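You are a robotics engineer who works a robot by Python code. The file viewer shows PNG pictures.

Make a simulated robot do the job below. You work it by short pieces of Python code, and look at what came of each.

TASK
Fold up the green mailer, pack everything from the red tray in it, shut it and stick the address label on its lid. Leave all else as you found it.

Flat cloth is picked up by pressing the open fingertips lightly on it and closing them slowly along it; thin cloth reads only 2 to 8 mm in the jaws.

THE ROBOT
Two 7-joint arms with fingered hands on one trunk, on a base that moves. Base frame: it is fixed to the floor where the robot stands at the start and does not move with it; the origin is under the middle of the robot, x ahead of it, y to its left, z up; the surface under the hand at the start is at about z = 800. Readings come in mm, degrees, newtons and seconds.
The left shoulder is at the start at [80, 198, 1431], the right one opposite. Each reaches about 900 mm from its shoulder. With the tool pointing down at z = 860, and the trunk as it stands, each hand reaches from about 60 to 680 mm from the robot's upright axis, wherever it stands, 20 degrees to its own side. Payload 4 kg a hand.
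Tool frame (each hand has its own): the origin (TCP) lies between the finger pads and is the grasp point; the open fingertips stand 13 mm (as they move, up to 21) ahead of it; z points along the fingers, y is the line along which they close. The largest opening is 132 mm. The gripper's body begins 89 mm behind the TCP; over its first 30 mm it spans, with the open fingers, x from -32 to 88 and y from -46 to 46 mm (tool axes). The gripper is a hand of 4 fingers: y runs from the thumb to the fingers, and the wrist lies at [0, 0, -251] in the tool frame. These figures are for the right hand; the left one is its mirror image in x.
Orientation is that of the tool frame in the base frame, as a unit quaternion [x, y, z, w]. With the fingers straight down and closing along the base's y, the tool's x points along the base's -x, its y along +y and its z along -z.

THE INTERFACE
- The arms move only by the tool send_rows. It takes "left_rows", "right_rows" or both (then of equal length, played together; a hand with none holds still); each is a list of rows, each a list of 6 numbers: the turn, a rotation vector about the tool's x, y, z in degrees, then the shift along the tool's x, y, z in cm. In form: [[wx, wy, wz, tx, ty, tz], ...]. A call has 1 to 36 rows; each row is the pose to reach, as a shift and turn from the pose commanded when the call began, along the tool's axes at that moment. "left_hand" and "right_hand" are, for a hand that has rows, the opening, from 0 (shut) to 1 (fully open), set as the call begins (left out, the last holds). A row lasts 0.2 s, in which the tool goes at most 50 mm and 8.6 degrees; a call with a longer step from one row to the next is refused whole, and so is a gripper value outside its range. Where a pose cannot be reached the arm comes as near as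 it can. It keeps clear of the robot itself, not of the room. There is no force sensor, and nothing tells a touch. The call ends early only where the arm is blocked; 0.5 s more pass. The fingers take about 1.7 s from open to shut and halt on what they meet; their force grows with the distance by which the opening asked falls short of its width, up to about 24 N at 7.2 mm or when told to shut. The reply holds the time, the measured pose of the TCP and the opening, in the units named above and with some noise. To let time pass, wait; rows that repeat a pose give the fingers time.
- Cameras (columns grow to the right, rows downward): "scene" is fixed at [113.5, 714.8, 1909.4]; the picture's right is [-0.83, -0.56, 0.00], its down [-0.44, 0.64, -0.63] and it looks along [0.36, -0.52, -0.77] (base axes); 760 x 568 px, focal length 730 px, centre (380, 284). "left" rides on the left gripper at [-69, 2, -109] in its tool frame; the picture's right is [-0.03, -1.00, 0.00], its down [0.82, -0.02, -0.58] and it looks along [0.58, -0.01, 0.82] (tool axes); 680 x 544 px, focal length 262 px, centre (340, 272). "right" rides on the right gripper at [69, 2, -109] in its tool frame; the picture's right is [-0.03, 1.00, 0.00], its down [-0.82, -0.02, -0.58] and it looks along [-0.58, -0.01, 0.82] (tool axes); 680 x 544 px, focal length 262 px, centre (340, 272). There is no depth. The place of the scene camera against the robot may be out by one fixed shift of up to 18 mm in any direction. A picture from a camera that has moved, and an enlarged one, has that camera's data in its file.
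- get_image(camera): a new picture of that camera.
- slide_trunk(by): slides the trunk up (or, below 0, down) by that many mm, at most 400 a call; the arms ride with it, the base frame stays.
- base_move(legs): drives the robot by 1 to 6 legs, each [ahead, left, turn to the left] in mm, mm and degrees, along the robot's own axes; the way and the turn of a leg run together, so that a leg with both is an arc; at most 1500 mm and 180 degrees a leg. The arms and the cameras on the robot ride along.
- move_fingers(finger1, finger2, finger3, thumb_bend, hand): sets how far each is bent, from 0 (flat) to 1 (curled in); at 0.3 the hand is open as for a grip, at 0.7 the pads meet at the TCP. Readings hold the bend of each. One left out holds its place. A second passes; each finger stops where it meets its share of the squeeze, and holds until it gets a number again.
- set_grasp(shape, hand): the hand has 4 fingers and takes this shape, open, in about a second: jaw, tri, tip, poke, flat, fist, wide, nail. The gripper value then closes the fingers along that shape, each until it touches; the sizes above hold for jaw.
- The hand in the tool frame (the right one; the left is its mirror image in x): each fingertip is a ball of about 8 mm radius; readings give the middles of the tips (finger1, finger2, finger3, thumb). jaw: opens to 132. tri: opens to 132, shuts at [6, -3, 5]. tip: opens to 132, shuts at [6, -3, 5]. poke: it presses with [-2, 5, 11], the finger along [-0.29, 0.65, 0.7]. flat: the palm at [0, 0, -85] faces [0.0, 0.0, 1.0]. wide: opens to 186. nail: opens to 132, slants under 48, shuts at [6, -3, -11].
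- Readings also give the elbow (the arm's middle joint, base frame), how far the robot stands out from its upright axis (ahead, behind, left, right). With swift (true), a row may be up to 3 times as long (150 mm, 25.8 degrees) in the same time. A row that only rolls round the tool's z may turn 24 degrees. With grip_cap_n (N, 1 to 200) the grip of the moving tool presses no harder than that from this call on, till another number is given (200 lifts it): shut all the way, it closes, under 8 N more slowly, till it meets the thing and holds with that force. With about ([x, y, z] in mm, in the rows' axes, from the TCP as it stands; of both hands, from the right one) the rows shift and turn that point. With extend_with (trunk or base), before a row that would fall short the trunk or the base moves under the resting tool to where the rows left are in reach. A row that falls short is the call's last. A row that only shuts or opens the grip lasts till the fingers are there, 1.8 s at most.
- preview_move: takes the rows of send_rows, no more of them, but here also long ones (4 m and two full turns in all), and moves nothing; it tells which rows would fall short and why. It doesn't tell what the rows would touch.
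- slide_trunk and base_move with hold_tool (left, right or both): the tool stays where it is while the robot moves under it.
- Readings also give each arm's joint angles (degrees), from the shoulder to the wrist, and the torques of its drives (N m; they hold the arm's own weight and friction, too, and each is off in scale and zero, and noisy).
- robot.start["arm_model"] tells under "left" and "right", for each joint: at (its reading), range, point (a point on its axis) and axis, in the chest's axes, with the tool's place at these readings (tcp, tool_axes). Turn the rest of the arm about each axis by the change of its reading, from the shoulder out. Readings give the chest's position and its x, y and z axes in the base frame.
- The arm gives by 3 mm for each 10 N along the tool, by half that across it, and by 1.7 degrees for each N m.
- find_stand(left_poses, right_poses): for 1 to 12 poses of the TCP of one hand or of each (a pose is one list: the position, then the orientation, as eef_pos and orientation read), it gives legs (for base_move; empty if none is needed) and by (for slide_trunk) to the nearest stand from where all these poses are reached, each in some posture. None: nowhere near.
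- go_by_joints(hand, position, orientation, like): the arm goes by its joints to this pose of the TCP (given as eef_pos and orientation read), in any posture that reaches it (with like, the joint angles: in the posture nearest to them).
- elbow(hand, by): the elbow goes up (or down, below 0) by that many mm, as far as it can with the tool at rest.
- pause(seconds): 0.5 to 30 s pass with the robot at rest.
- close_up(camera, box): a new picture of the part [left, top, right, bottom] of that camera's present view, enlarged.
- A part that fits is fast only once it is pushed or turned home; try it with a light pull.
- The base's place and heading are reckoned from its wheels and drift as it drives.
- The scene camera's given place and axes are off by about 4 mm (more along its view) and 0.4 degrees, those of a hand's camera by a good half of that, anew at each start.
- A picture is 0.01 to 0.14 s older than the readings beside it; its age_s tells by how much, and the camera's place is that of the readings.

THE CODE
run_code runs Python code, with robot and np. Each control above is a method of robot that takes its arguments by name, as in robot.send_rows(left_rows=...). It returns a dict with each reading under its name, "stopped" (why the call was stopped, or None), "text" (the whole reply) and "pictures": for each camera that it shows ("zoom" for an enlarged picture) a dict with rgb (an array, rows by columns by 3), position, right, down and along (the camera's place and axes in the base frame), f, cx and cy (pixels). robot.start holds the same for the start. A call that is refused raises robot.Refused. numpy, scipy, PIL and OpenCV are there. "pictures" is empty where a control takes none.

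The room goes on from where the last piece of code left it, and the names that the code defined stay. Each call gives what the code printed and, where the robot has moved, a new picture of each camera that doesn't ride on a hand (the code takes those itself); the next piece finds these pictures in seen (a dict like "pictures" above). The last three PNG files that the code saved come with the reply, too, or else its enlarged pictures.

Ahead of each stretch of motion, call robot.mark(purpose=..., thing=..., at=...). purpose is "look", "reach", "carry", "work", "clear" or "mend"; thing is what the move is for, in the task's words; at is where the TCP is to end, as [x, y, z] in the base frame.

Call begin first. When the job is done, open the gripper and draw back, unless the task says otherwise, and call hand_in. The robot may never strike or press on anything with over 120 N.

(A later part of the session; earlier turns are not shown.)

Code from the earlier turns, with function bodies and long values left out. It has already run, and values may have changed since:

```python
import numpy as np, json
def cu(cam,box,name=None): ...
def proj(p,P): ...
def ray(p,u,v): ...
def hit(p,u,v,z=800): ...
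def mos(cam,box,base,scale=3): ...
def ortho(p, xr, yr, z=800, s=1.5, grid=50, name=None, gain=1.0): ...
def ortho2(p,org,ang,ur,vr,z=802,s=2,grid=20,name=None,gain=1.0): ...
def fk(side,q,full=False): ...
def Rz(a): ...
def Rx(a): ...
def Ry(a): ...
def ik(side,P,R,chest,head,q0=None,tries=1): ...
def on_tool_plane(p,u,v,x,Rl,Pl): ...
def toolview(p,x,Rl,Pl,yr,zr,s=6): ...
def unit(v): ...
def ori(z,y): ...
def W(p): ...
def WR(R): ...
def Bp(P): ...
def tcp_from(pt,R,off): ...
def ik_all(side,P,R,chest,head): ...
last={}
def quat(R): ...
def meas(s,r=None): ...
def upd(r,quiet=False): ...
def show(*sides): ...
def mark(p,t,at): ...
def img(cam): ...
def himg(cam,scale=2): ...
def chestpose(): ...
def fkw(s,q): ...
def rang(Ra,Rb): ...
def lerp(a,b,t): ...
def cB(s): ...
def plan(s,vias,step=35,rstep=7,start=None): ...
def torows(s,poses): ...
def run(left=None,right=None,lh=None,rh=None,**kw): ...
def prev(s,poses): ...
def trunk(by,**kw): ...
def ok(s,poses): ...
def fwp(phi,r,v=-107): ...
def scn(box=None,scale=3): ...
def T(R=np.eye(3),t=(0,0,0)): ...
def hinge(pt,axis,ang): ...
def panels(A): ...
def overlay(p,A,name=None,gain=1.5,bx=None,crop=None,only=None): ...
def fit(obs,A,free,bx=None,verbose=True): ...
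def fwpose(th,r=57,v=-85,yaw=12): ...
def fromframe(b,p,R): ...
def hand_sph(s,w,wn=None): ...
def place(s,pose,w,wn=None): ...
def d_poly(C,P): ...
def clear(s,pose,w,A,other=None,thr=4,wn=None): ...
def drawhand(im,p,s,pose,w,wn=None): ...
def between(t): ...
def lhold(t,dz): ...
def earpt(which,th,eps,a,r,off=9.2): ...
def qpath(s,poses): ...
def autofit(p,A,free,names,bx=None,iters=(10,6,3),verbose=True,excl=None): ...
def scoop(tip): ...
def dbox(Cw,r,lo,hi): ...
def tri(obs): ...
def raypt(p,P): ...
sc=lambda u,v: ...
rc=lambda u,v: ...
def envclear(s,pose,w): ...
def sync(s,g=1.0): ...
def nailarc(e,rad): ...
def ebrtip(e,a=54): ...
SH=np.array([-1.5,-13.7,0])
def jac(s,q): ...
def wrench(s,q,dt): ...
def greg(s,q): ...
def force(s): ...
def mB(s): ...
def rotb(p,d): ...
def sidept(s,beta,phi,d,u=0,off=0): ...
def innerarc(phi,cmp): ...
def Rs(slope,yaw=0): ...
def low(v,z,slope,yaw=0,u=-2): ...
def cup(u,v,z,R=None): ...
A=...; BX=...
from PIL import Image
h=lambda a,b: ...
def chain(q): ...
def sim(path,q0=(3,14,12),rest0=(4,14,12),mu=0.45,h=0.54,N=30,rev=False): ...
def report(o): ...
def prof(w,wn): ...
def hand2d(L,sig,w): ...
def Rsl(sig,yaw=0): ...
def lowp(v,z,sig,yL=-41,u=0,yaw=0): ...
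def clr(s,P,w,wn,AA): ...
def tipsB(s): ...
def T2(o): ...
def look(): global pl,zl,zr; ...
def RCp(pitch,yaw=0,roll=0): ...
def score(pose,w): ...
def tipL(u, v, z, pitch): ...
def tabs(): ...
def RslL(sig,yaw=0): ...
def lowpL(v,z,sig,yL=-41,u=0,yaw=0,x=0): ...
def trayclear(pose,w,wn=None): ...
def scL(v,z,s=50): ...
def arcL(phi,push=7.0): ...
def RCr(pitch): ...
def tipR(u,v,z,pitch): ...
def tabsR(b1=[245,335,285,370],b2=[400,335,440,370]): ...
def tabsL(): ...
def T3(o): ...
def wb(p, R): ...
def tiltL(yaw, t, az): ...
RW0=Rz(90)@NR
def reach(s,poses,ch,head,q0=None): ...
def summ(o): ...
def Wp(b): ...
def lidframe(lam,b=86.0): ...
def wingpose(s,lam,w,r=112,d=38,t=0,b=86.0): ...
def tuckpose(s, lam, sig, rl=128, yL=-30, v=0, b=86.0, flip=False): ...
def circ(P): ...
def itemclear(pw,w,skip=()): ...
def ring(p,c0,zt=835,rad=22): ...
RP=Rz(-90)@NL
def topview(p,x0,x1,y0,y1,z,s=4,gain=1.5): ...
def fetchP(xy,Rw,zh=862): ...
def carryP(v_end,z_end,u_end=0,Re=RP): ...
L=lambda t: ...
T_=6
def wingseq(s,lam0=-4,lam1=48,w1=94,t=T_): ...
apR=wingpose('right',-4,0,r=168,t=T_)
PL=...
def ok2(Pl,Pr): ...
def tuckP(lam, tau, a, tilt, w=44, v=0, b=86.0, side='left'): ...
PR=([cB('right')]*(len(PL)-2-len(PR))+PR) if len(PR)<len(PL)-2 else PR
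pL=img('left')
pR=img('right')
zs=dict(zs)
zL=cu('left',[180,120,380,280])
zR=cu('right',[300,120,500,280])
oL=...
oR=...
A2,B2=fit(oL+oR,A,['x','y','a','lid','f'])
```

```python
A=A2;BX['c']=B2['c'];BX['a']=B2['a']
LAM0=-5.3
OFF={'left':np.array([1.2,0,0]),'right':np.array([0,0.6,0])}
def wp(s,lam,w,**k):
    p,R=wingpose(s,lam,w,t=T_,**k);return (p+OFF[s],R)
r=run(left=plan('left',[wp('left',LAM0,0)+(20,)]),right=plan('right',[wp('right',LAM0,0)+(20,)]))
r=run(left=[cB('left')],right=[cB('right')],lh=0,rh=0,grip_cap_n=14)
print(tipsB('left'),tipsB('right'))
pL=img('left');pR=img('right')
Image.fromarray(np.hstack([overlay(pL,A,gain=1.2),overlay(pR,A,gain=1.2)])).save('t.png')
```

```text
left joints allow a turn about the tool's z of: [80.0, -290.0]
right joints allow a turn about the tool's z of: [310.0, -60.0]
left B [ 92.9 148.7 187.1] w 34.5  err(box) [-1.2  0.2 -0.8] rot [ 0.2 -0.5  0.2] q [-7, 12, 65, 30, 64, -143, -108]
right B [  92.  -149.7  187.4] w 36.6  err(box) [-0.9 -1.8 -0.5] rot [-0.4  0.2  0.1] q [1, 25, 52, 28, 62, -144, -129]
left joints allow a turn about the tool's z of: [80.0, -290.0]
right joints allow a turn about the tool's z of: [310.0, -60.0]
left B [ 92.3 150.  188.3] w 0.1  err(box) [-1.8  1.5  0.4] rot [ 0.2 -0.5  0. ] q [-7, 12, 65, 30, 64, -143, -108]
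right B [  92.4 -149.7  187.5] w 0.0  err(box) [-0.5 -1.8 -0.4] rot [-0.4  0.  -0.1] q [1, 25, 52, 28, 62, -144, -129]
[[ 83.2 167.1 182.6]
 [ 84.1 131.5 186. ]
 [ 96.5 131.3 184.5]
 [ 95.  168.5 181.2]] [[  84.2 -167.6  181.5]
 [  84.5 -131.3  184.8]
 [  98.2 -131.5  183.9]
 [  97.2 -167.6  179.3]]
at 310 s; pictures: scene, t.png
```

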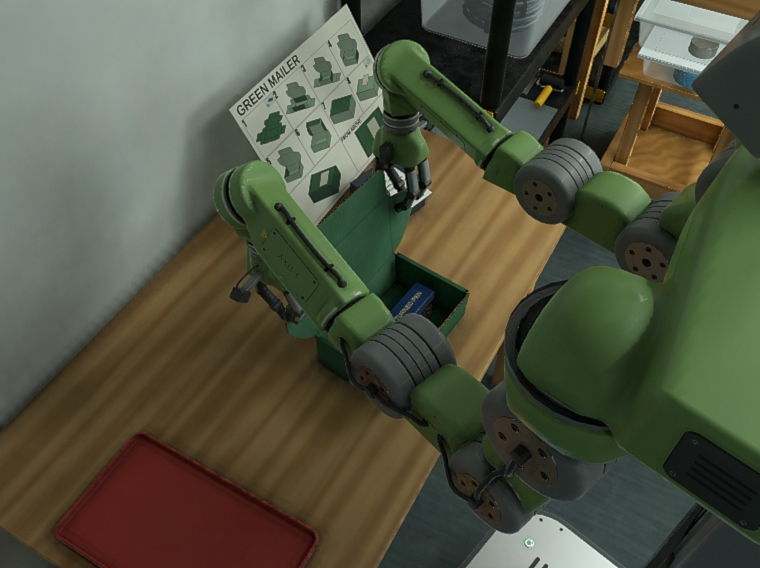

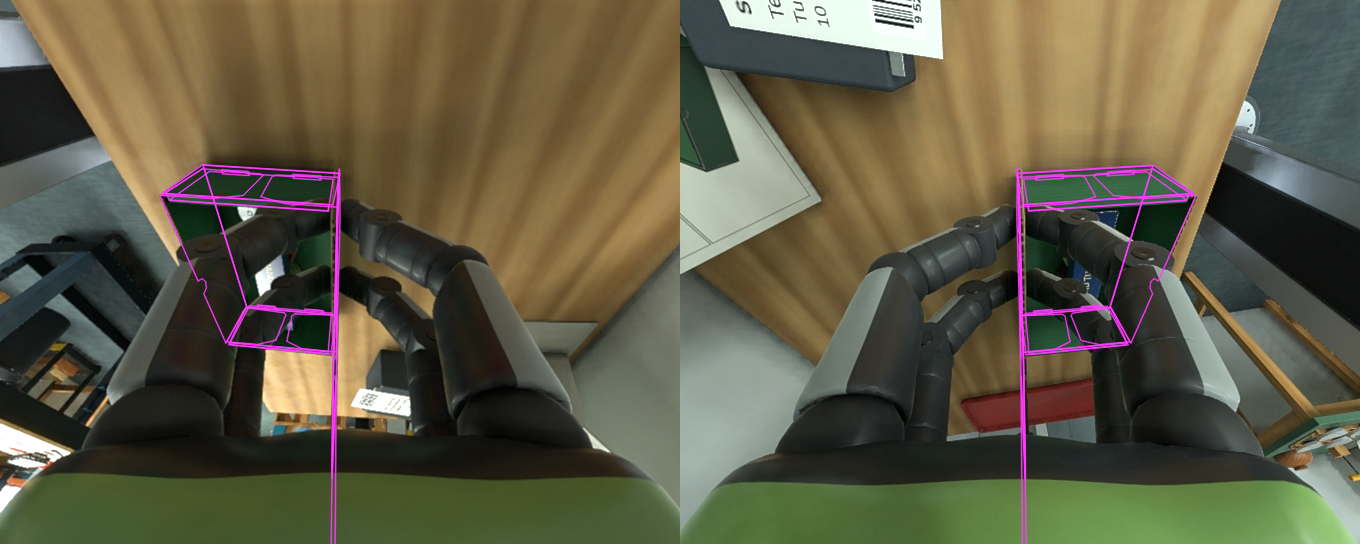

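```python
OFF={'left':np.array([1.0,0,0]),'right':np.array([0,0.8,0])}
ws=np.linspace(0,94,14)[1:]
mark('work','fold the side wings of the mailer lid',W(wp('left',LAM0,94)[0]))
r=run(left=[wp('left',LAM0,w) for w in ws],right=[wp('right',LAM0,w) for w in ws])
print(tipsB('left'),tipsB('right'))
A['wl']=A['wr']=94
pL=img('left');pR=img('right')
Image.fromarray(np.hstack([overlay(pL,A,gain=1.2),overlay(pR,A,gain=1.2)])).save('t.png')
zs=cu('scene',[250,150,520,420]);zs=dict(zs);zs['position']=zs['position']+SH;overlay(zs,A,'z1.png',gain=1.5)
```

```text
left joints allow a turn about the tool's z of: [180.0, -190.0]
right joints allow a turn about the tool's z of: [210.0, -160.0]
left B [ 56.2 107.8 191. ] w 0.1  err(box) [ 0.  -0.1 -0.4] rot [ 0.1 -0.3  0.2] q [-17, -1, 88, 18, 46, -130, -16]
right B [  56.2 -106.   191.2] w 0.0  err(box) [ 1.1  1.1 -0.2] rot [-0.4  0.1 -0.2] q [-6, 1, 84, 20, 47, -131, -39]
[[ 39.3  97.9 185.9]
 [ 74.9 101.2 186.5]
 [ 74.1 113.5 186.1]
 [ 37.  109.7 185.7]] [[  39.2  -97.7  185.3]
 [  74.8  -99.8  186.1]
 [  73.7 -113.4  186.7]
 [  37.4 -110.3  185.2]]
at 313 s; pictures: scene, t.png, z1.png
```

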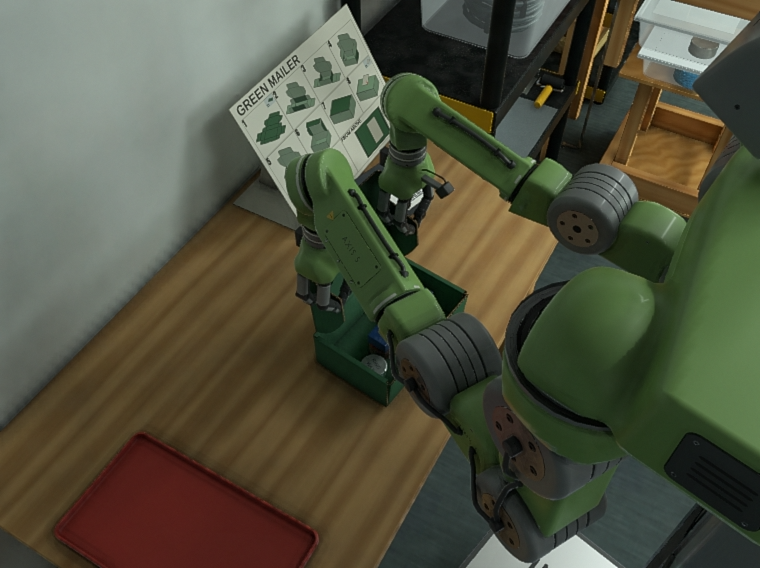

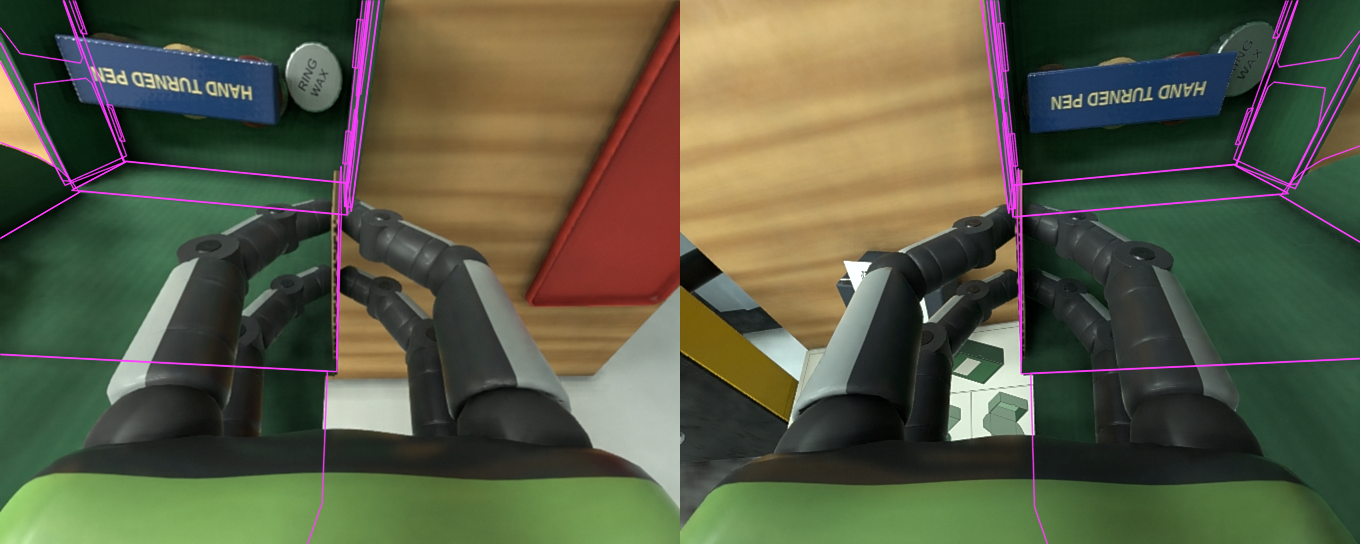

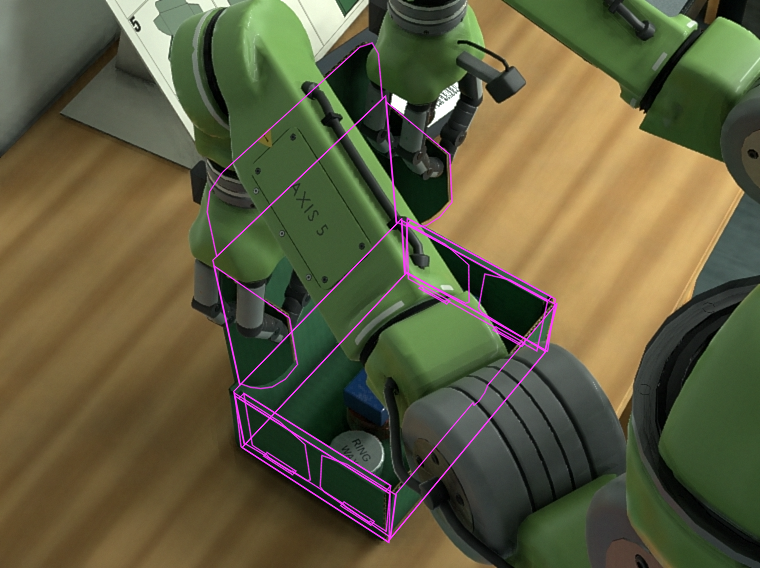

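```python
zL=cu('left',[280,100,420,212]);zR=cu('right',[260,100,400,212])
Image.fromarray(np.hstack([overlay(zL,A,gain=1.8),overlay(zR,A,gain=1.8)])).save('t.png')
zs=cu('scene',[300,310,420,410]);zs=dict(zs);zs['position']=zs['position']+SH;overlay(zs,A,'z1.png',gain=2)
zs2=cu('scene',[400,240,490,330]);zs2=dict(zs2);zs2['position']=zs2['position']+SH;overlay(zs2,A,'l0.png',gain=2)
```

```text
at 313 s; pictures: t.png, z1.png, l0.png
```

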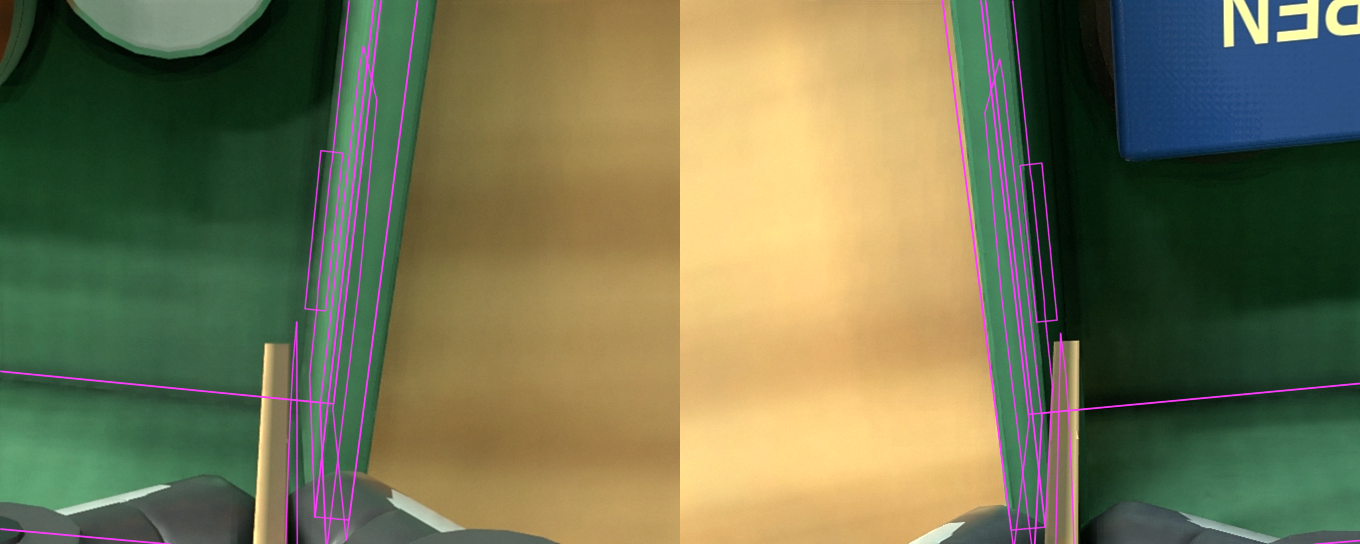

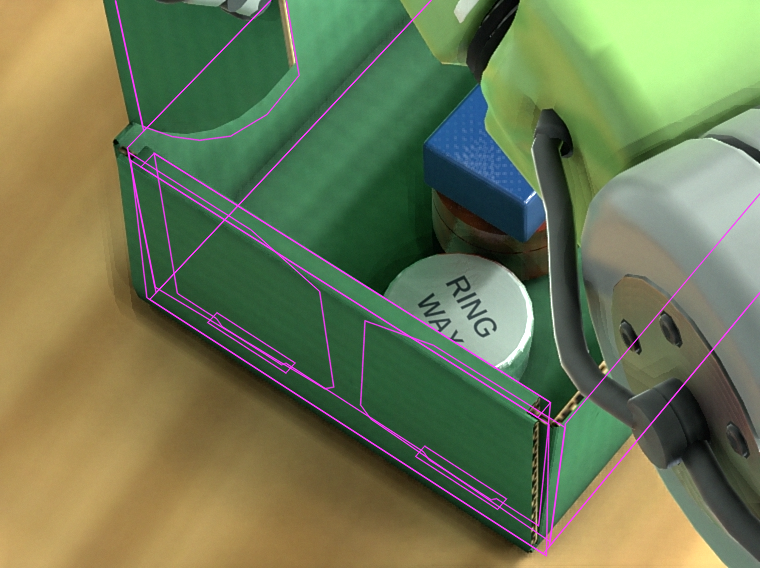

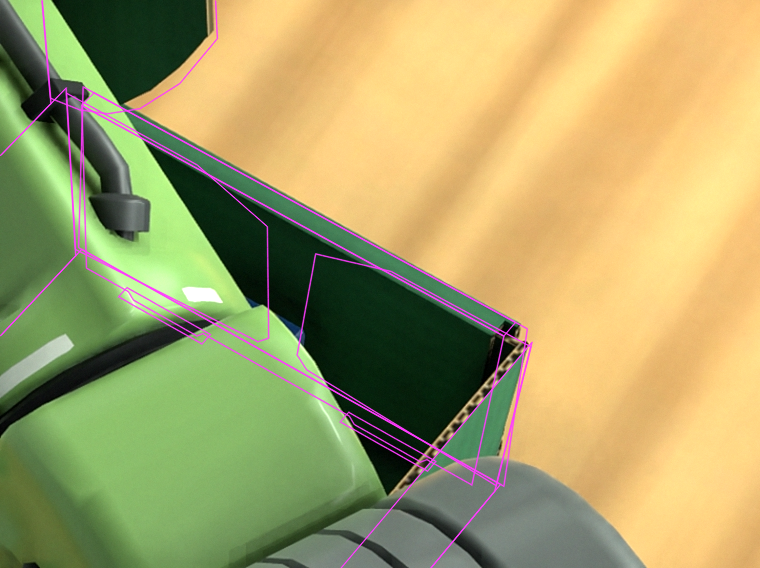

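```python
BX['c']=BX['c']+np.array([2.2,0.5,0]);BX['a']-=0.3
Hh=lidframe(0)[0]
def about(pose,deg,H=Hh):
    M=Ry(-deg);return (H+M@(pose[0]-H),M@pose[1])
ds=np.linspace(0,53,11)[1:]
Pl=[about(cB('left'),d) for d in ds];Pr=[about(cB('right'),d) for d in ds]
print(Pl[-1][0],wingpose('left',48,94,t=T_)[0],Pr[-1][0]);print(ok2(Pl,Pr)[:200])
mark('work','lower the mailer lid with its wings inside',W(Pl[-1][0]))
r=run(left=Pl,right=Pr)
A['lid']=47.7+4
print(tipsB('left'),tipsB('right'))
pL=img('left');pR=img('right')
Image.fromarray(np.hstack([overlay(pL,A,gain=1.2),overlay(pR,A,gain=1.2)])).save('t.png')
zs=cu('scene',[280,200,500,420]);zs=dict(zs);zs['position']=zs['position']+SH;overlay(zs,A,'z1.png',gain=1.5)
```

```text
[-26.83963339 107.54824885 122.36492501] [-26.03760657 107.849254   123.18824394] [ -26.76427741 -107.35254933  122.46492577]
every row is in reach
left fingertips at the last pose, as now bent (base frame): [[503.0, 143.0, 905.0], [524.0, 145.0, 934.0], [524.0, 158.0, 933.0], [502.0, 155.0, 903.0]]
right fingertips at the l
left joints allow a turn about the tool's z of: [170.0, -180.0]
right joints allow a turn about the tool's z of: [240.0, -100.0]
left B [-28.2 106.9 121.5] w 0.1  err(box) [-1.3 -0.7 -0.9] rot [ 0.1 -0.3  0.1] q [-44, -57, 72, 75, -28, -70, -3]
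right B [ -28.  -108.8  124.8] w 0.0  err(box) [-1.2 -1.4  2.3] rot [-0.1  0.1  0. ] q [-6, -61, 63, 90, 11, -44, -75]
[[-34.3  97.1 104.9]
 [-13.3 100.3 133.7]
 [-13.5 112.7 132.8]
 [-35.5 108.8 103. ]] [[ -35.4 -100.8  107.7]
 [ -14.1 -103.3  137.3]
 [ -13.8 -116.1  136.1]
 [ -34.4 -113.3  106.2]]
at 316 s; pictures: scene, t.png, z1.png
```

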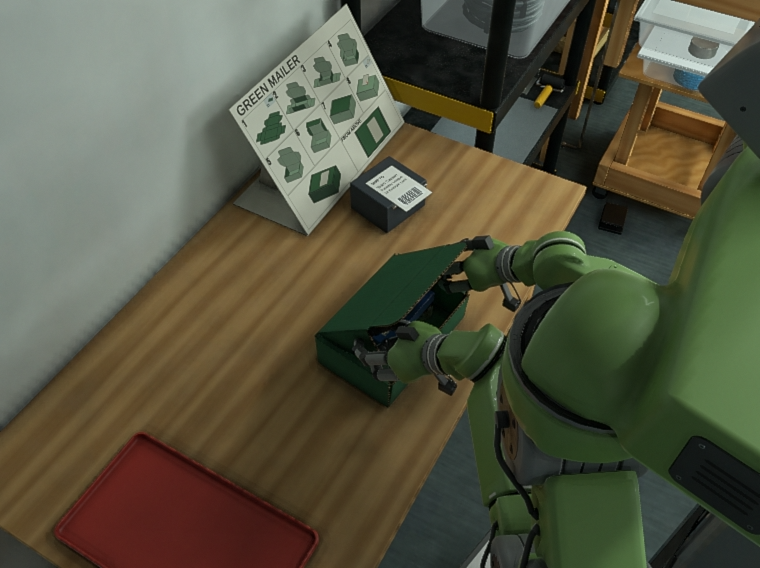

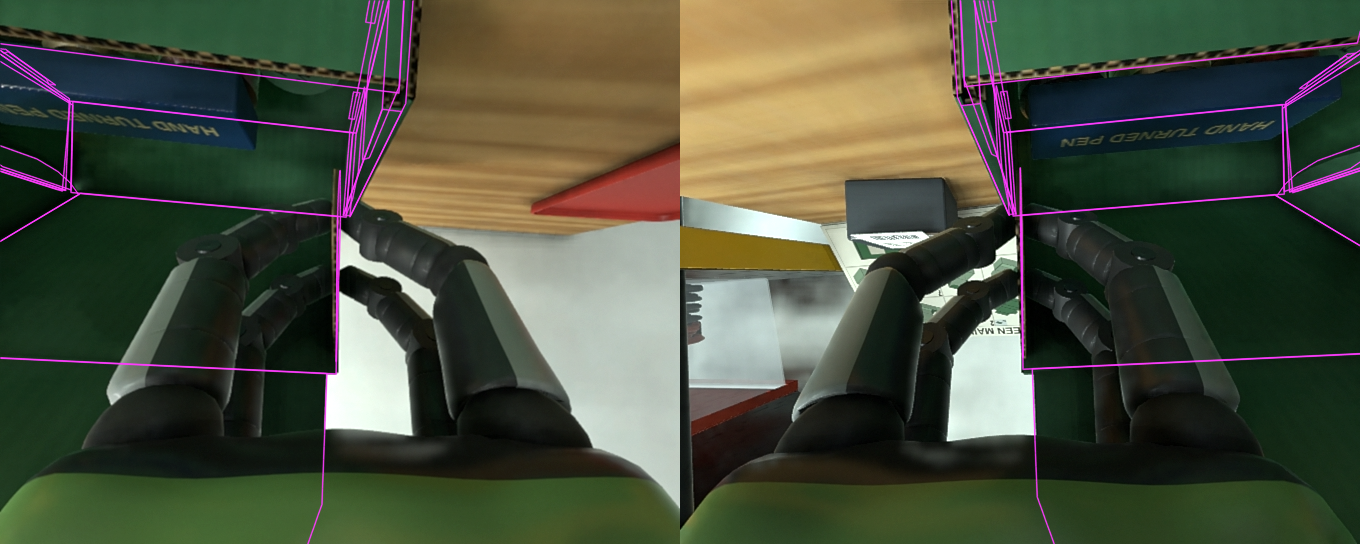

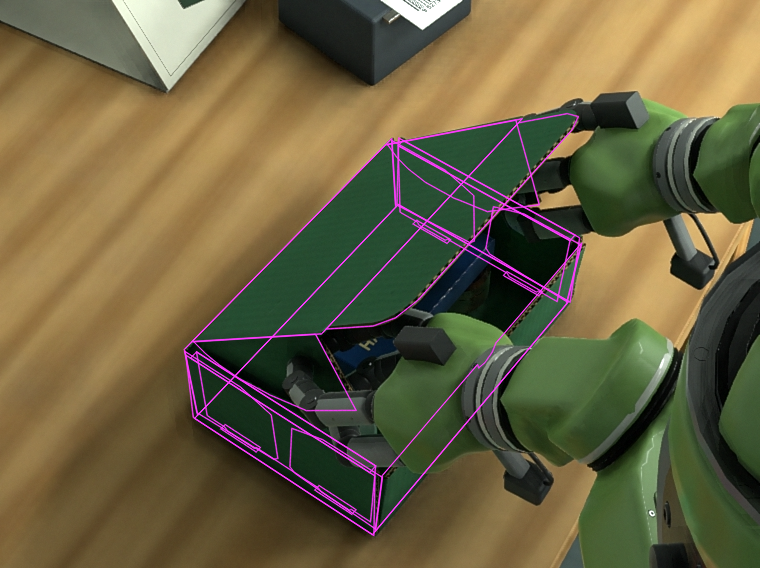

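```python
A['wl']=A['wr']=89
_,er,en=lidframe(47.7)
p0,R0=cB('left');st=tuckP(47.7,0,60,5,w=48);st=(st[0]+[0,0,14],st[1])
L=lambda t:lerp((p0,R0),st,t)[1]
b0=p0+48*er+3*en
PL1=plan('left',[(b0,R0,20)])
PL2=plan('left',[(b0+8*er+[0,35,0],R0,30),(b0+8*er+[0,68,12],L(0.08),35),(np.array([-62,170,215]),L(0.55),40),(np.array([-52,120,255]),L(0.85),40),(np.array([-42,40,256]),st[1],40),st+(25,)],start=PL1[-1],rstep=8)
q0,Q0=cB('right');c0=q0+48*er+3*en
PR1=plan('right',[(c0,Q0,20)]);PR2=plan('right',[(c0+8*er+[0,-35,0],Q0,30),(c0+8*er+[0,-85,0],Q0,30)],start=PR1[-1])
print(len(PL1),len(PL2),len(PR1),len(PR2))
n=len(PL1+PL2);PRa=(PR1+PR2+[PR2[-1]]*n)[:n]
print(ok2(PL1+PL2,PRa)[:300]);print(qpath('left',PL1+PL2)[::3])
for x in PL1: print(clear('left',x,24,A,thr=8))
for x in PL2: print(clear('left',x,48,A,thr=14),end=' ')
for x in PR1+PR2: print(clear('right',x,24,A,thr=8),end=' ')
```

```text
3 16 3 3
right hand would fall short: row 5, 6, 7, 8, 9, 10, 11, 12, 13, 14, 15, 16, 17, 18, 19 (row 5: the arm would meet the robot's body; short by 23.0 mm and 0.0 degrees; the last pose is in reach with the trunk moved by -50.0 mm; with extend_with the robot looks for a place from which the rows are in re
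[(0, [-45, -60, 74, 78, -26, -72, -3]), (0, [-46, -64, 64, 96, -23, -77, -4]), (0, [-24, -64, 58, 113, 6, -77, -55]), (0, [-14, -61, 71, 107, 30, -99, -80]), (0, [-16, -54, 88, 88, 45, -125, -85]), (0, [-25, -30, 93, 62, 64, -155, -76]), (0, [-35, -5, 83, 42, 63, -155, -74])]
['thtip-wl 6']
[]
[]
['f2tip-tuck 13'] [] [] [] [] [] [] [] [] ['f2tip-tuck 9'] ['f2tip-tuck 7'] ['f2tip-tuck 13'] [] [] ['f1tip-tuck 13'] ['f1tip-tuck 11'] ['thtip-wr 6'] [] [] [] [] []
at 316 s; pictures: scene
```

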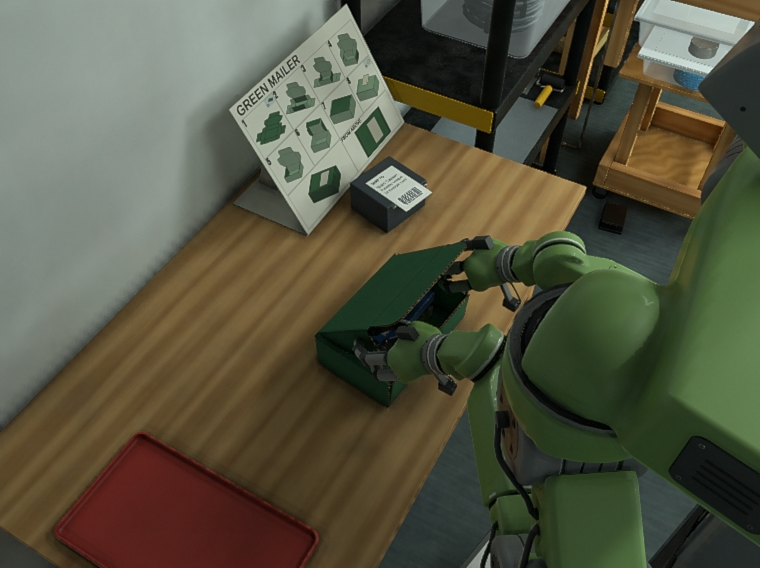

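```python
def RR(tilt,yaw=0,roll=0):   # right hand, box frame: leaning tilt to the front, yaw about vertical, roll 0: camera to the right
    return Rz(yaw)@Ry(-tilt)@RW0@Rz(roll)
print(rang(Q0,RR(53.7,0,90)),rang(Q0,RR(53.7,0,-90)))
rl=90 if rang(Q0,RR(53.7,0,90))<5 else -90
for tilt,yaw,ro,pos in [(45,20,rl*0.8,(-55,-190,165)),(40,15,rl*0.6,(-40,-195,170)),(50,25,rl*0.7,(-40,-200,150))]:
    e=(np.array(pos,float),RR(tilt,yaw,ro));L2=lambda t:lerp((q0,Q0),e,t)[1]
    PR2=plan('right',[(c0+6*er+[0,-35,0],L2(0.2),30),(c0+4*er+[0,-65,3],L2(0.6),30),e+(30,)],start=PR1[-1])
    PRa=(PR1+PR2+[PR2[-1]]*n)[:n]
    print(len(PR2),ok2(PL1+PL2,PRa)[:150],qpath('right',PR1+PR2)[-1],[c for x in PR2 for c in clear('right',x,24,A,thr=12)])
for tilt in (70,80,90):
    g=wb([648,-238,873],Rz(-1.3+2.4)@Rz(-2.4)@RR(tilt))
    pl_=(np.array([-45,-20,120.]),RR(68))
    P=plan('right',[e,(g[0]+[-50,0,15],g[1]),g,(g[0]+[0,0,50],RR(68)),(np.array([-20,-120,150.]),RR(68)),pl_])
    q=qpath('right',P);print(tilt,[q[i] for i in range(0,len(q),4)],q[-1]);print(ok('right',P))
```

```text
3.7013862825227672 176.3218968642715
6 right hand would fall short: row 4, 5, 6, 7, 8, 9, 10, 11, 12, 13, 14, 15, 16, 17, 18, 19 (row 4: the arm would meet the robot's body; short by 4.0 mm (0, [29, -47, 61, 94, 65, -97, -130]) []
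8 right hand would fall short: row 5, 6, 7, 8, 9, 10, 11, 12, 13, 14, 15, 16, 17, 18, 19 (row 5: the arm would meet the robot's body; short by 14.0 mm a (0, [23, -44, 63, 92, 57, -99, -137]) []
8 right hand would fall short: row 5, 6, 7, 8, 9, 10, 11, 12, 13, 14, 15, 16, 17, 18, 19 (row 5: the arm would meet the robot's body; short by 18.0 mm a (0, [33, -38, 54, 90, 74, -98, -149]) []
70 [(0, [1, -60, 61, 91, 25, -46, -95]), (0, [25, -51, 60, 89, 62, -77, -141]), (0, [31, -39, 57, 84, 67, -84, -166]), (56, [19, 0, -12, 120, 43, -68, -170]), (88, [6, 13, -24, 97, -4, -17, -170]), (57, [3, -3, -12, 118, 11, -42, -170]), (8, [-5, -22, -12, 133, 8, -36, -170])] (0, [-35, -22, -14, 128, -36, -44, -116])
right hand would fall short: row 12, 13, 14, 15, 16, 17, 18, 19, 20, 21, 22, 23, 24, 25, 26, 27, 28 (row 12: joint 3, 7 at its end (1 is at the shoulder); short by 19.0 m
80 [(0, [1, -60, 61, 91, 25, -46, -95]), (0, [25, -51, 60, 89, 62, -77, -141]), (0, [31, -40, 56, 85, 68, -82, -167]), (63, [18, -3, -12, 121, 40, -59, -170]), (0, [26, 12, -23, 91, -103, 38, -102]), (0, [19, 8, -23, 113, -154, 46, -53]), (11, [8, -12, -24, 134, -162, 38, -39]), (63, [-9, -21, -24, 131, -162, 19, -25])] (63, [-9, -21, -24, 131, -162, 19, -25])
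right hand would fall short: row 11, 12, 13, 14, 15, 16, 17, 18, 19, 20, 21, 22, 23, 24, 25, 26, 27, 28, 29 (row 11: joint 7 at its end (1 is at the shoulder); short by 7
90 [(0, [1, -60, 61, 91, 25, -46, -95]), (0, [25, -51, 60, 90, 62, -76, -140]), (0, [32, -41, 56, 85, 69, -82, -166]), (61, [18, -6, -12, 123, 43, -56, -170]), (0, [28, 8, -23, 91, -88, 43, -116]), (0, [23, 16, -24, 93, -115, 35, -87]), (0, [16, 3, -24, 121, -157, 45, -48]), (20, [4, -17, -24, 137, -162, 34, -36])] (63, [-9, -21, -24, 131, -162, 19, -25])
right hand would fall short: row 11, 12, 13, 14, 15, 16, 17, 18, 19, 20, 21, 22, 23, 24, 25, 26, 27, 28, 29, 30, 31, 32 (row 11: joint 7 at its end (1 is at the shoulder)
at 316 s; pictures: scene
```

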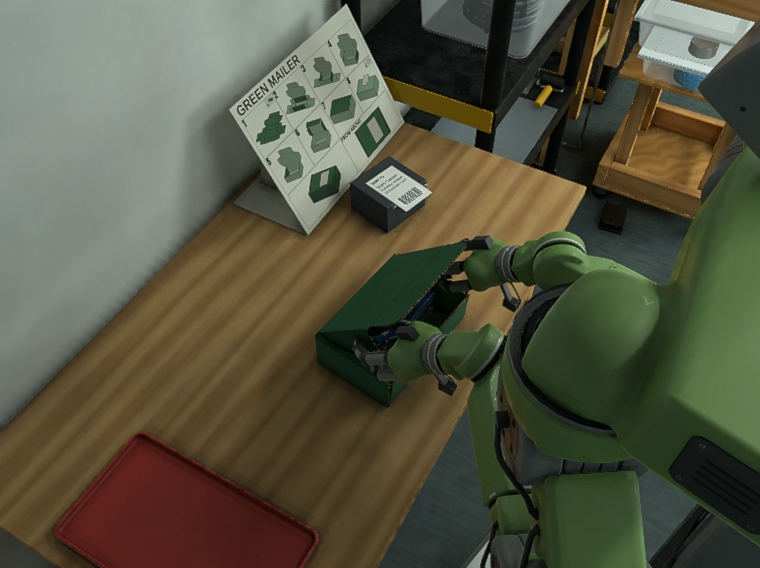

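```python
res=[]
for yaw,tilt1,v1,tilt2,u2,z2 in [(-14,50,-165,30,-15,150),(-18,48,-180,25,-10,160),(-12,46,-160,28,-10,150),(-20,50,-185,35,0,140)]:
    m=(c0+6*er+[4,v1-c0[1],-3],RR(tilt1,yaw,90));e=(np.array([u2,-205.,z2]),RR(tilt2,yaw,90))
    PR2=plan('right',[m+(30,),e+(30,)],start=PR1[-1])
    PRa=(PR1+PR2+[PR2[-1]]*n)[:n]
    print(len(PR2),ok2(PL1+PL2,PRa)[:120],[q[1][:2] for q in qpath('right',PR1+PR2)],[c for x in PR2 for c in clear('right',x,24,A,thr=10)])
    res.append(PR2)
```

```text
5 every row is in reach
left fingertips at the last pose, as now bent (base frame): [[488.0, 64.0, 1040.0], [487.0, 28.0,  [[-6, -64], [-6, -64], [-6, -64], [-4, -64], [-2, -63], [2, -58], [5, -51], [7, -43]] ['f2tip-wr 10', 'f20-tuck 8']
6 every row is in reach
left fingertips at the last pose, as now bent (base frame): [[488.0, 64.0, 1040.0], [487.0, 28.0,  [[-6, -64], [-6, -64], [-6, -64], [-4, -64], [-2, -62], [0, -60], [3, -54], [4, -47], [6, -39]] ['f20-tuck 10', 'f2tip-wr 10', 'f20-tuck 7']
5 every row is in reach
left fingertips at the last pose, as now bent (base frame): [[488.0, 64.0, 1040.0], [487.0, 28.0,  [[-6, -64], [-6, -64], [-6, -64], [-3, -64], [-1, -62], [3, -57], [6, -50], [8, -41]] ['f20-tuck 10', 'f2tip-wr 9', 'f20-tuck 5', 'f20-tuck 8']
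5 every row is in reach
left fingertips at the last pose, as now bent (base frame): [[488.0, 64.0, 1040.0], [487.0, 28.0,  [[-6, -64], [-6, -64], [-6, -64], [-4, -64], [-3, -62], [-1, -59], [2, -51], [4, -41]] ['f20-tuck 8']
at 316 s; pictures: scene
```

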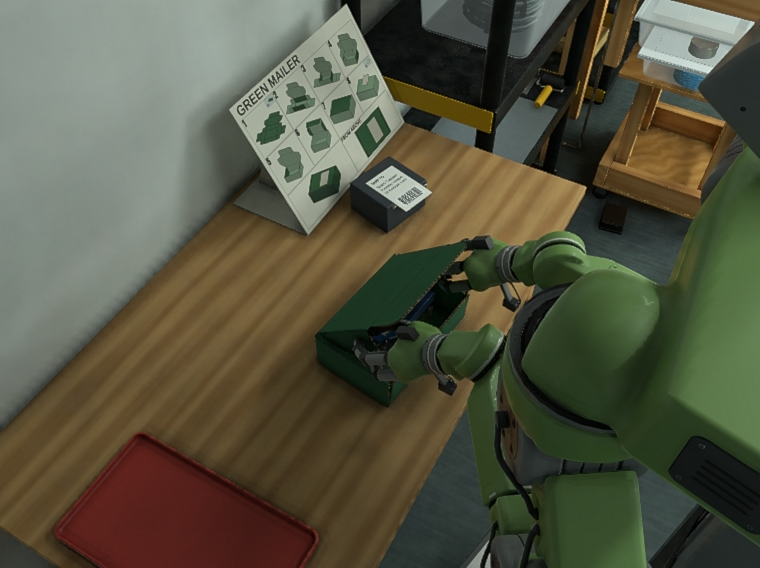

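```python
PR2=res[3]
mark('clear','side wings of the mailer lid',W(PL1[-1][0]))
r=run(left=[cB('left')]+PL1,right=[cB('right')]+PR1,lh=26/186,rh=26/132)
pL=img('left');pR=img('right')
Image.fromarray(np.hstack([overlay(pL,A,gain=1.2),overlay(pR,A,gain=1.2)])).save('t.png')
zs=cu('scene',[280,200,500,420]);zs=dict(zs);zs['position']=zs['position']+SH;overlay(zs,A,'z1.png',gain=1.5)
```

```text
left joints allow a turn about the tool's z of: [170.0, -170.0]
right joints allow a turn about the tool's z of: [240.0, -100.0]
left B [-66.4 107.6 150.9] w 26.2  err(box) [-2.   0.  -1.6] rot [ 0.2 -0.4  0.2] q [-51, -58, 65, 91, -24, -82, 1]
right B [ -65.3 -106.3  152.5] w 27.1  err(box) [-1.   1.1 -0.1] rot [-0.1 -0.   0. ] q [-6, -67, 59, 103, 12, -48, -74]
at 319 s; pictures: scene, t.png, z1.png
```

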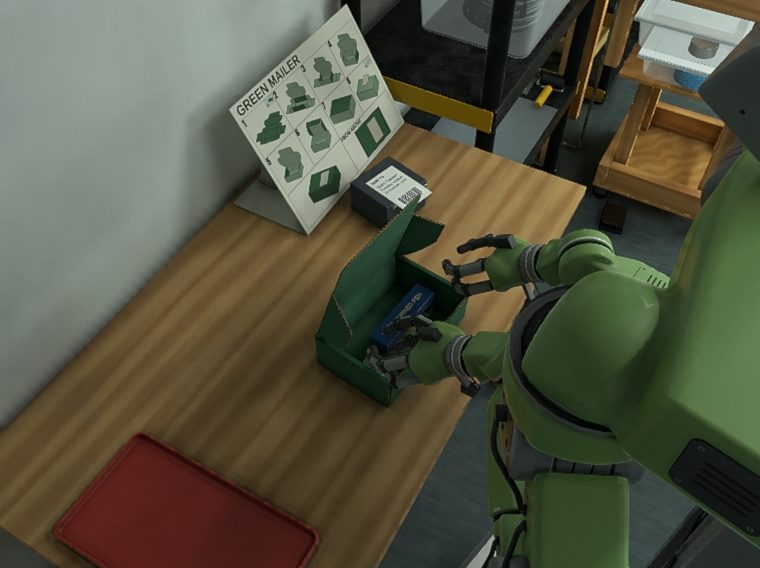

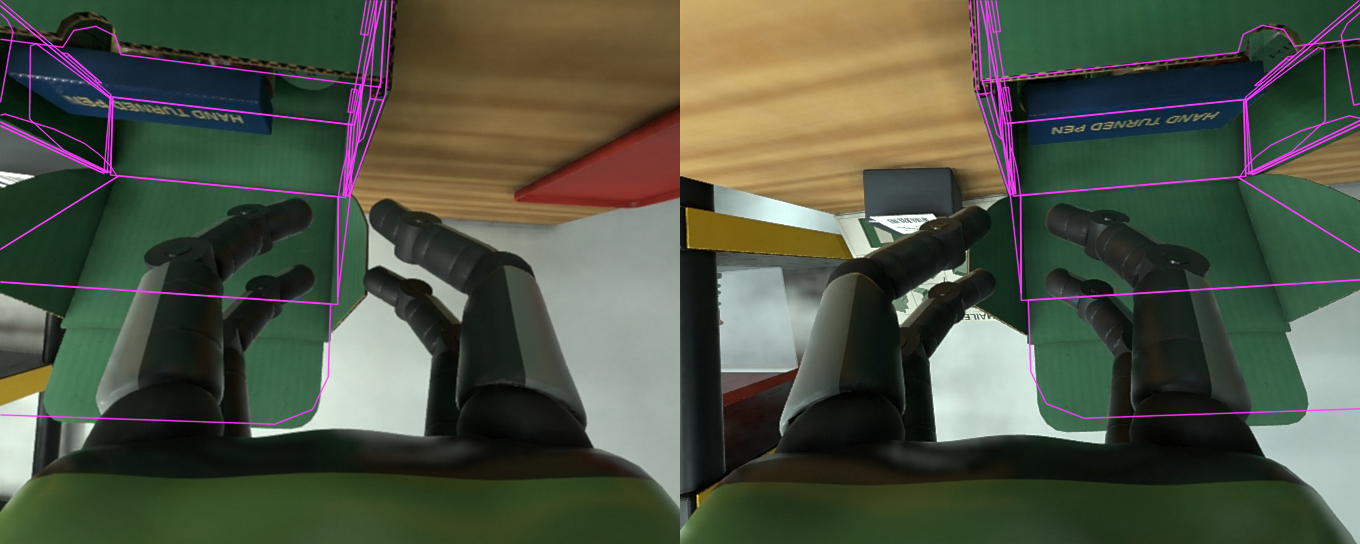

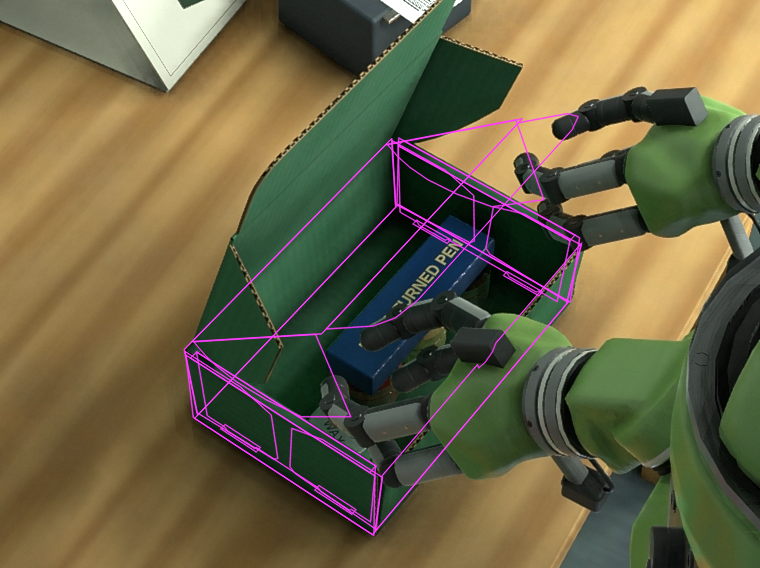

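```python
obs=[(zs,'wr',6,(521,66)),(zs,'wr',5,(501,107)),(zs,'wr',7,(444,38)),(zs,'wl',7,(232,238)),(zs,'wl',6,(281,347)),(zs,'wl',5,(268,383)),
     (pR,'wl',7,(1290-680,331)),(pL,'wr',7,(63,328)),(zs,'f',2,(381,475)),(zs,'f',8,(583,244))]
A3,B3=fit(obs,dict(A,lid=18,wl=60,wr=60),['lid','wl','wr','x','y','a'])
Image.fromarray(np.hstack([overlay(pL,A3,gain=1.2,bx=B3),overlay(pR,A3,gain=1.2,bx=B3)])).save('t.png')
overlay(zs,A3,'z1.png',gain=1.5,bx=B3);print(BX)
```

```text
{'lid': 20.2, 'wl': 72.7, 'wr': 50.9, 'x': 530.3, 'y': 43.9, 'a': -2.7} res [ 2.8 -0.6  0.6  0.4 -2.5 -1.9 -1.2  2.2  0.6 -1.2 -1.7 -0.8  0.4 -8.3
 -0.  -5.   1.9  1.   0.9  0.5]
{'c': array([532.09402976,  44.20671862, 800.        ]), 'a': np.float64(-2.4497313468396475)}
at 319 s; pictures: t.png, z1.png
```

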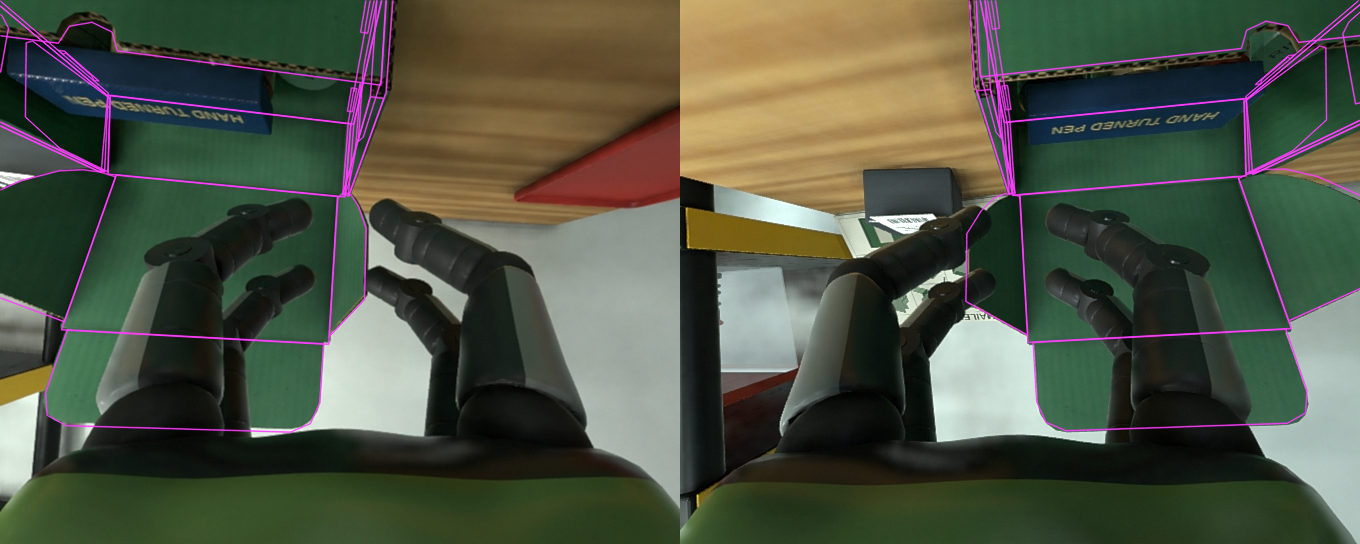

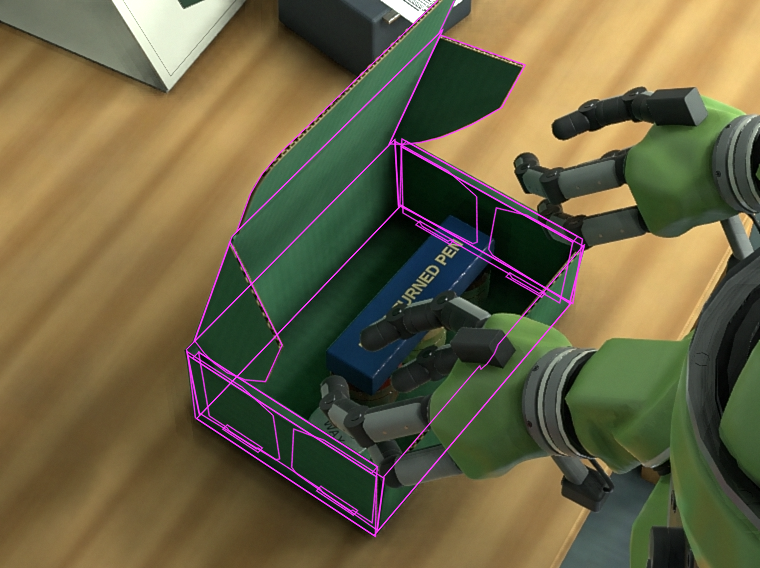

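```python
A=dict(A3);A['wl']=70;BX['c']=np.array([531.5,44.3,800]);BX['a']=-2.5
def holdp(s,lam,w,back=0,r=85,d=45,t=44):
    p,R=wingpose(s,lam,w,r=r,d=d,t=t);return (p-back*R[:,2],R)
for r_,d_,t_ in [(85,45,44),(80,45,40),(80,47,36),(85,47,40),(75,44,38)]:
    x=holdp('left',36,90,r=r_,d=d_,t=t_)
    c,rr,nn=place('left',x,2)
    out=[]
    for tau in (60,70,80,90,100):
        d=d_poly(c,panels(dict(A,lid=40,tuck=tau,wl=90))['tuck'])-rr-1.1;out.append((tau,round(d.min()),str(nn[d.argmin()])))
    H,er,en=lidframe(36)
    tips=[(round((q-H)@er),round((q-H)@en)) for q,k in zip(c,nn) if k in('f1tip','f2tip')]
    print(r_,d_,t_,out,tips,clear('left',x,2,dict(A,lid=40,wl=90,wr=90),thr=10))
print(last['stands out'],last['robot x, y, heading'])
```

```text
85 45 44 [(60, 29, 'f20'), (70, 18, 'f20'), (80, 8, 'f20'), (90, -1, 'f20'), (100, -7, 'f20')] [(69, 54), (94, 29)] ['f1tip-wl -0']
80 45 40 [(60, 24, 'body'), (70, 15, 'f20'), (80, 5, 'f20'), (90, -3, 'f20'), (100, -9, 'f20')] [(65, 56), (88, 28)] ['f1tip-wl -0']
80 47 36 [(60, 18, 'body'), (70, 11, 'f20'), (80, 2, 'f20'), (90, -6, 'f20'), (100, -11, 'f20')] [(65, 59), (87, 29)] ['thtip-sl 9', 'thtip-tl 9', 'thtip-il 10', 'f1tip-wl -0']
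85 47 40 [(60, 24, 'body'), (70, 14, 'f20'), (80, 4, 'f20'), (90, -4, 'f20'), (100, -7, 'f20')] [(70, 58), (93, 30)] ['f1tip-wl -0']
75 44 38 [(60, 21, 'body'), (70, 12, 'body'), (80, 5, 'f20'), (90, -3, 'f20'), (100, -8, 'f20')] [(60, 55), (82, 27)] ['thtip-sl 7', 'thtip-tl 7', 'thtip-il 7', 'f1tip-wl -0']
[475.0, 275.0, 393.0, 275.0] [42.7, 169.7, -8.5]
at 319 s; pictures: none, as the robot has not moved
```

```python
def tuckR(lam,tau,a,tilt,w=44,v=0,roll=0,side='right'):
    H,er,en=lidframe(lam);E=H+150.8*er;ps=np.radians(lam+tau)
    tip=E+a*np.array([-np.sin(ps),0,np.cos(ps)])+9.1*np.array([np.cos(ps),0,np.sin(ps)])+[0,v,0]
    R=Ry(-tilt)@(RP if side=='left' else RW0)@Rz(roll)
    y=R[:,1]*np.sign(R[0,1])
    return (tip+(w/2+8)*y-5*R[:,2],R)
TK=[(36,0,60,0),(36,20,59,3),(36,40,57,8),(36,60,55,14),(36,80,52,18),(42,100,46,32),(55,103,45,40),(66,103,45,46)]
def seqs(hold,roll):
    o='right' if hold=='left' else 'left';w0={'left':70,'right':51}
    S={}
    S[hold]=[holdp(hold,16,w0[hold],back=55),holdp(hold,16,w0[hold]),holdp(hold,10,94),holdp(hold,23,94),holdp(hold,36,94),holdp(hold,36,94,back=60)]
    x=S[hold][-1];S[hold].append((x[0]+[0,60 if hold=='left' else -60,0],x[1]))
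    S[o]=[wingpose(o,16,w0[o],r=165,t=6),wingpose(o,16,w0[o],t=6),wingpose(o,10,94,t=6),wingpose(o,36,94,t=6),wingpose(o,36,94,r=160,t=6)]
    x=S[o][-1];sg=1 if o=='left' else -1;t0=tuckR(*TK[0],roll=roll,side=o)
    S[o]+=[(x[0]+[0,65*sg,0],x[1]),(np.array([-35,130*sg,262.]),lerp(x,t0,0.7)[1]),(t0[0]+[0,0,14],t0[1])]+[tuckR(*k,roll=roll,side=o) for k in TK]
    S[o].append((np.array([-60,0,85.]),lerp(t0,S[o][-1],0.6)[1]))
    return S
def evalq(s,P,base,dz,q0=None,dense=True):
    ch=np.array([base[0]+5,base[1]-4.8,1348.4+dz]);q=np.array(last[s+'_joint angles'] if q0 is None else q0);out=[]
    for p,R in P:
        e,q=ik(s,W(p),WR(R),ch,base[2],q)
        if e>1: e,q=ik(s,W(p),WR(R),ch,base[2],q)
        out.append((e,q.copy()))
    return out
def brief(s,o):
    sg=1 if s=='right' else -1
    return ' '.join(('X%d'%e if e>1 else 'G' if (sg*q[0]>5 and q[1]<-45 and s=='right') or (s=='left' and q[0]<-5 and False) else 'ok')+'(%d,%d)'%(q[0],q[1]) for e,q in o)
for base in [(42.7,169.7,-8.5),(0,0,0),(-40,20,0)]:
  for dz in (0,):
    for hold,roll in (('left',0),('left',180),('right',0)):
        S=seqs(hold,roll);print(base,dz,hold,roll)
        for s in S: print('   ',s,brief(s,evalq(s,S[s],base,dz)))
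```

```text
(42.7, 169.7, -8.5) 0 left 0
    left ok(-23,-63) ok(-21,-52) ok(-36,-40) ok(-43,-41) ok(-48,-36) ok(-61,-41) ok(-53,-51)
    right ok(1,-33) ok(1,-29) ok(-5,-27) ok(-5,-55) ok(-5,-63) G(10,-61) ok(3,-30) X2(-19,-5) ok(-19,-6) ok(-20,-15) ok(-22,-21) ok(-23,-25) ok(-23,-26) ok(-27,-34) ok(-31,-40) ok(-34,-42) ok(-28,-36)
(42.7, 169.7, -8.5) 0 left 180
    left ok(-23,-63) ok(-21,-52) ok(-36,-40) ok(-43,-41) ok(-48,-36) ok(-61,-41) ok(-53,-51)
    right ok(1,-33) ok(1,-29) ok(-5,-27) ok(-5,-55) ok(-5,-63) G(10,-61) ok(-6,-31) X2(-19,-5) ok(-19,-6) ok(-20,-15) ok(-22,-21) ok(-23,-25) ok(-23,-26) ok(-27,-34) ok(-31,-40) ok(-34,-42) ok(-28,-35)
(42.7, 169.7, -8.5) 0 right 0
    right ok(29,-37) ok(21,-31) ok(-8,-39) ok(-8,-42) ok(-9,-27) ok(-12,-34) ok(15,-33)
    left ok(-21,-37) ok(-20,-34) ok(-21,-25) ok(-35,-49) ok(-39,-55) ok(-27,-63) ok(-16,-35) ok(-30,8) ok(-30,7) ok(-32,0) ok(-35,-5) ok(-38,-8) ok(-39,-9) ok(-45,-16) ok(-51,-20) ok(-55,-22) ok(-47,-18)
(0, 0, 0) 0 left 0
    left ok(15,-42) ok(9,-33) ok(-9,-32) ok(-10,-35) ok(-11,-25) ok(-16,-33) ok(6,-45)
    right ok(-15,-27) ok(-14,-24) ok(-19,-15) ok(-29,-44) ok(-32,-51) ok(-20,-58) ok(-13,-26) ok(-29,16) ok(-29,15) ok(-30,7) ok(-33,0) ok(-35,-4) ok(-36,-6) ok(-41,-14) ok(-46,-20) ok(-50,-22) ok(-43,-16)
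(0, 0, 0) 0 left 180
    left ok(15,-42) ok(9,-33) ok(-9,-32) ok(-10,-35) ok(-11,-25) ok(-16,-33) ok(6,-45)
    right ok(-15,-27) ok(-14,-24) ok(-19,-15) ok(-29,-44) ok(-32,-51) ok(-20,-58) ok(-22,-20) ok(-29,16) ok(-29,15) ok(-30,6) ok(-33,-2) ok(-35,-9) ok(-36,-12) ok(-41,-21) ok(-46,-28) ok(-50,-30) ok(-43,-23)
(0, 0, 0) 0 right 0
    right ok(4,-46) ok(0,-37) ok(-31,-28) ok(-36,-30) ok(-40,-26) ok(-51,-33) ok(-39,-40)
    left ok(-1,-27) ok(-1,-23) ok(-5,-17) ok(-7,-44) ok(-7,-52) ok(7,-51) ok(2,-25) ok(-18,3) ok(-18,3) ok(-19,-5) ok(-20,-12) ok(-22,-17) ok(-22,-19) ok(-26,-27) ok(-30,-33) ok(-33,-36) ok(-27,-29)
(-40, 20, 0) 0 left 0
    left ok(8,-36) ok(4,-27) ok(-11,-24) ok(-13,-28) ok(-14,-20) ok(-19,-29) ok(0,-45)
    right ok(-11,-15) ok(-10,-12) ok(-15,-5) ok(-23,-35) ok(-25,-42) ok(-13,-47) ok(-9,-17) ok(-25,25) ok(-25,24) ok(-26,15) ok(-28,6) ok(-30,0) ok(-31,-2) ok(-35,-12) ok(-40,-19) ok(-43,-22) ok(-36,-14)
(-40, 20, 0) 0 left 180
    left ok(8,-36) ok(4,-27) ok(-11,-24) ok(-13,-28) ok(-14,-20) ok(-19,-29) ok(0,-45)
    right ok(-11,-15) ok(-10,-12) ok(-15,-5) ok(-23,-35) ok(-25,-42) ok(-13,-47) ok(-18,-13) ok(-25,25) ok(-25,24) ok(-26,14) ok(-28,4) ok(-30,-4) ok(-31,-7) ok(-35,-19) ok(-40,-27) ok(-43,-30) ok(-36,-21)
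(-40, 20, 0) 0 right 0
    right ok(7,-37) ok(2,-28) ok(-24,-22) ok(-28,-25) ok(-31,-21) ok(-40,-29) ok(-27,-35)
    left ok(-4,-14) ok(-4,-11) ok(-7,-4) ok(-10,-33) ok(-10,-40) ok(2,-41) ok(0,-13) ok(-19,18) ok(-19,17) ok(-20,8) ok(-21,0) ok(-22,-6) ok(-23,-8) ok(-26,-18) ok(-29,-25) ok(-32,-29) ok(-27,-21)
at 319 s; pictures: none, as the robot has not moved
```

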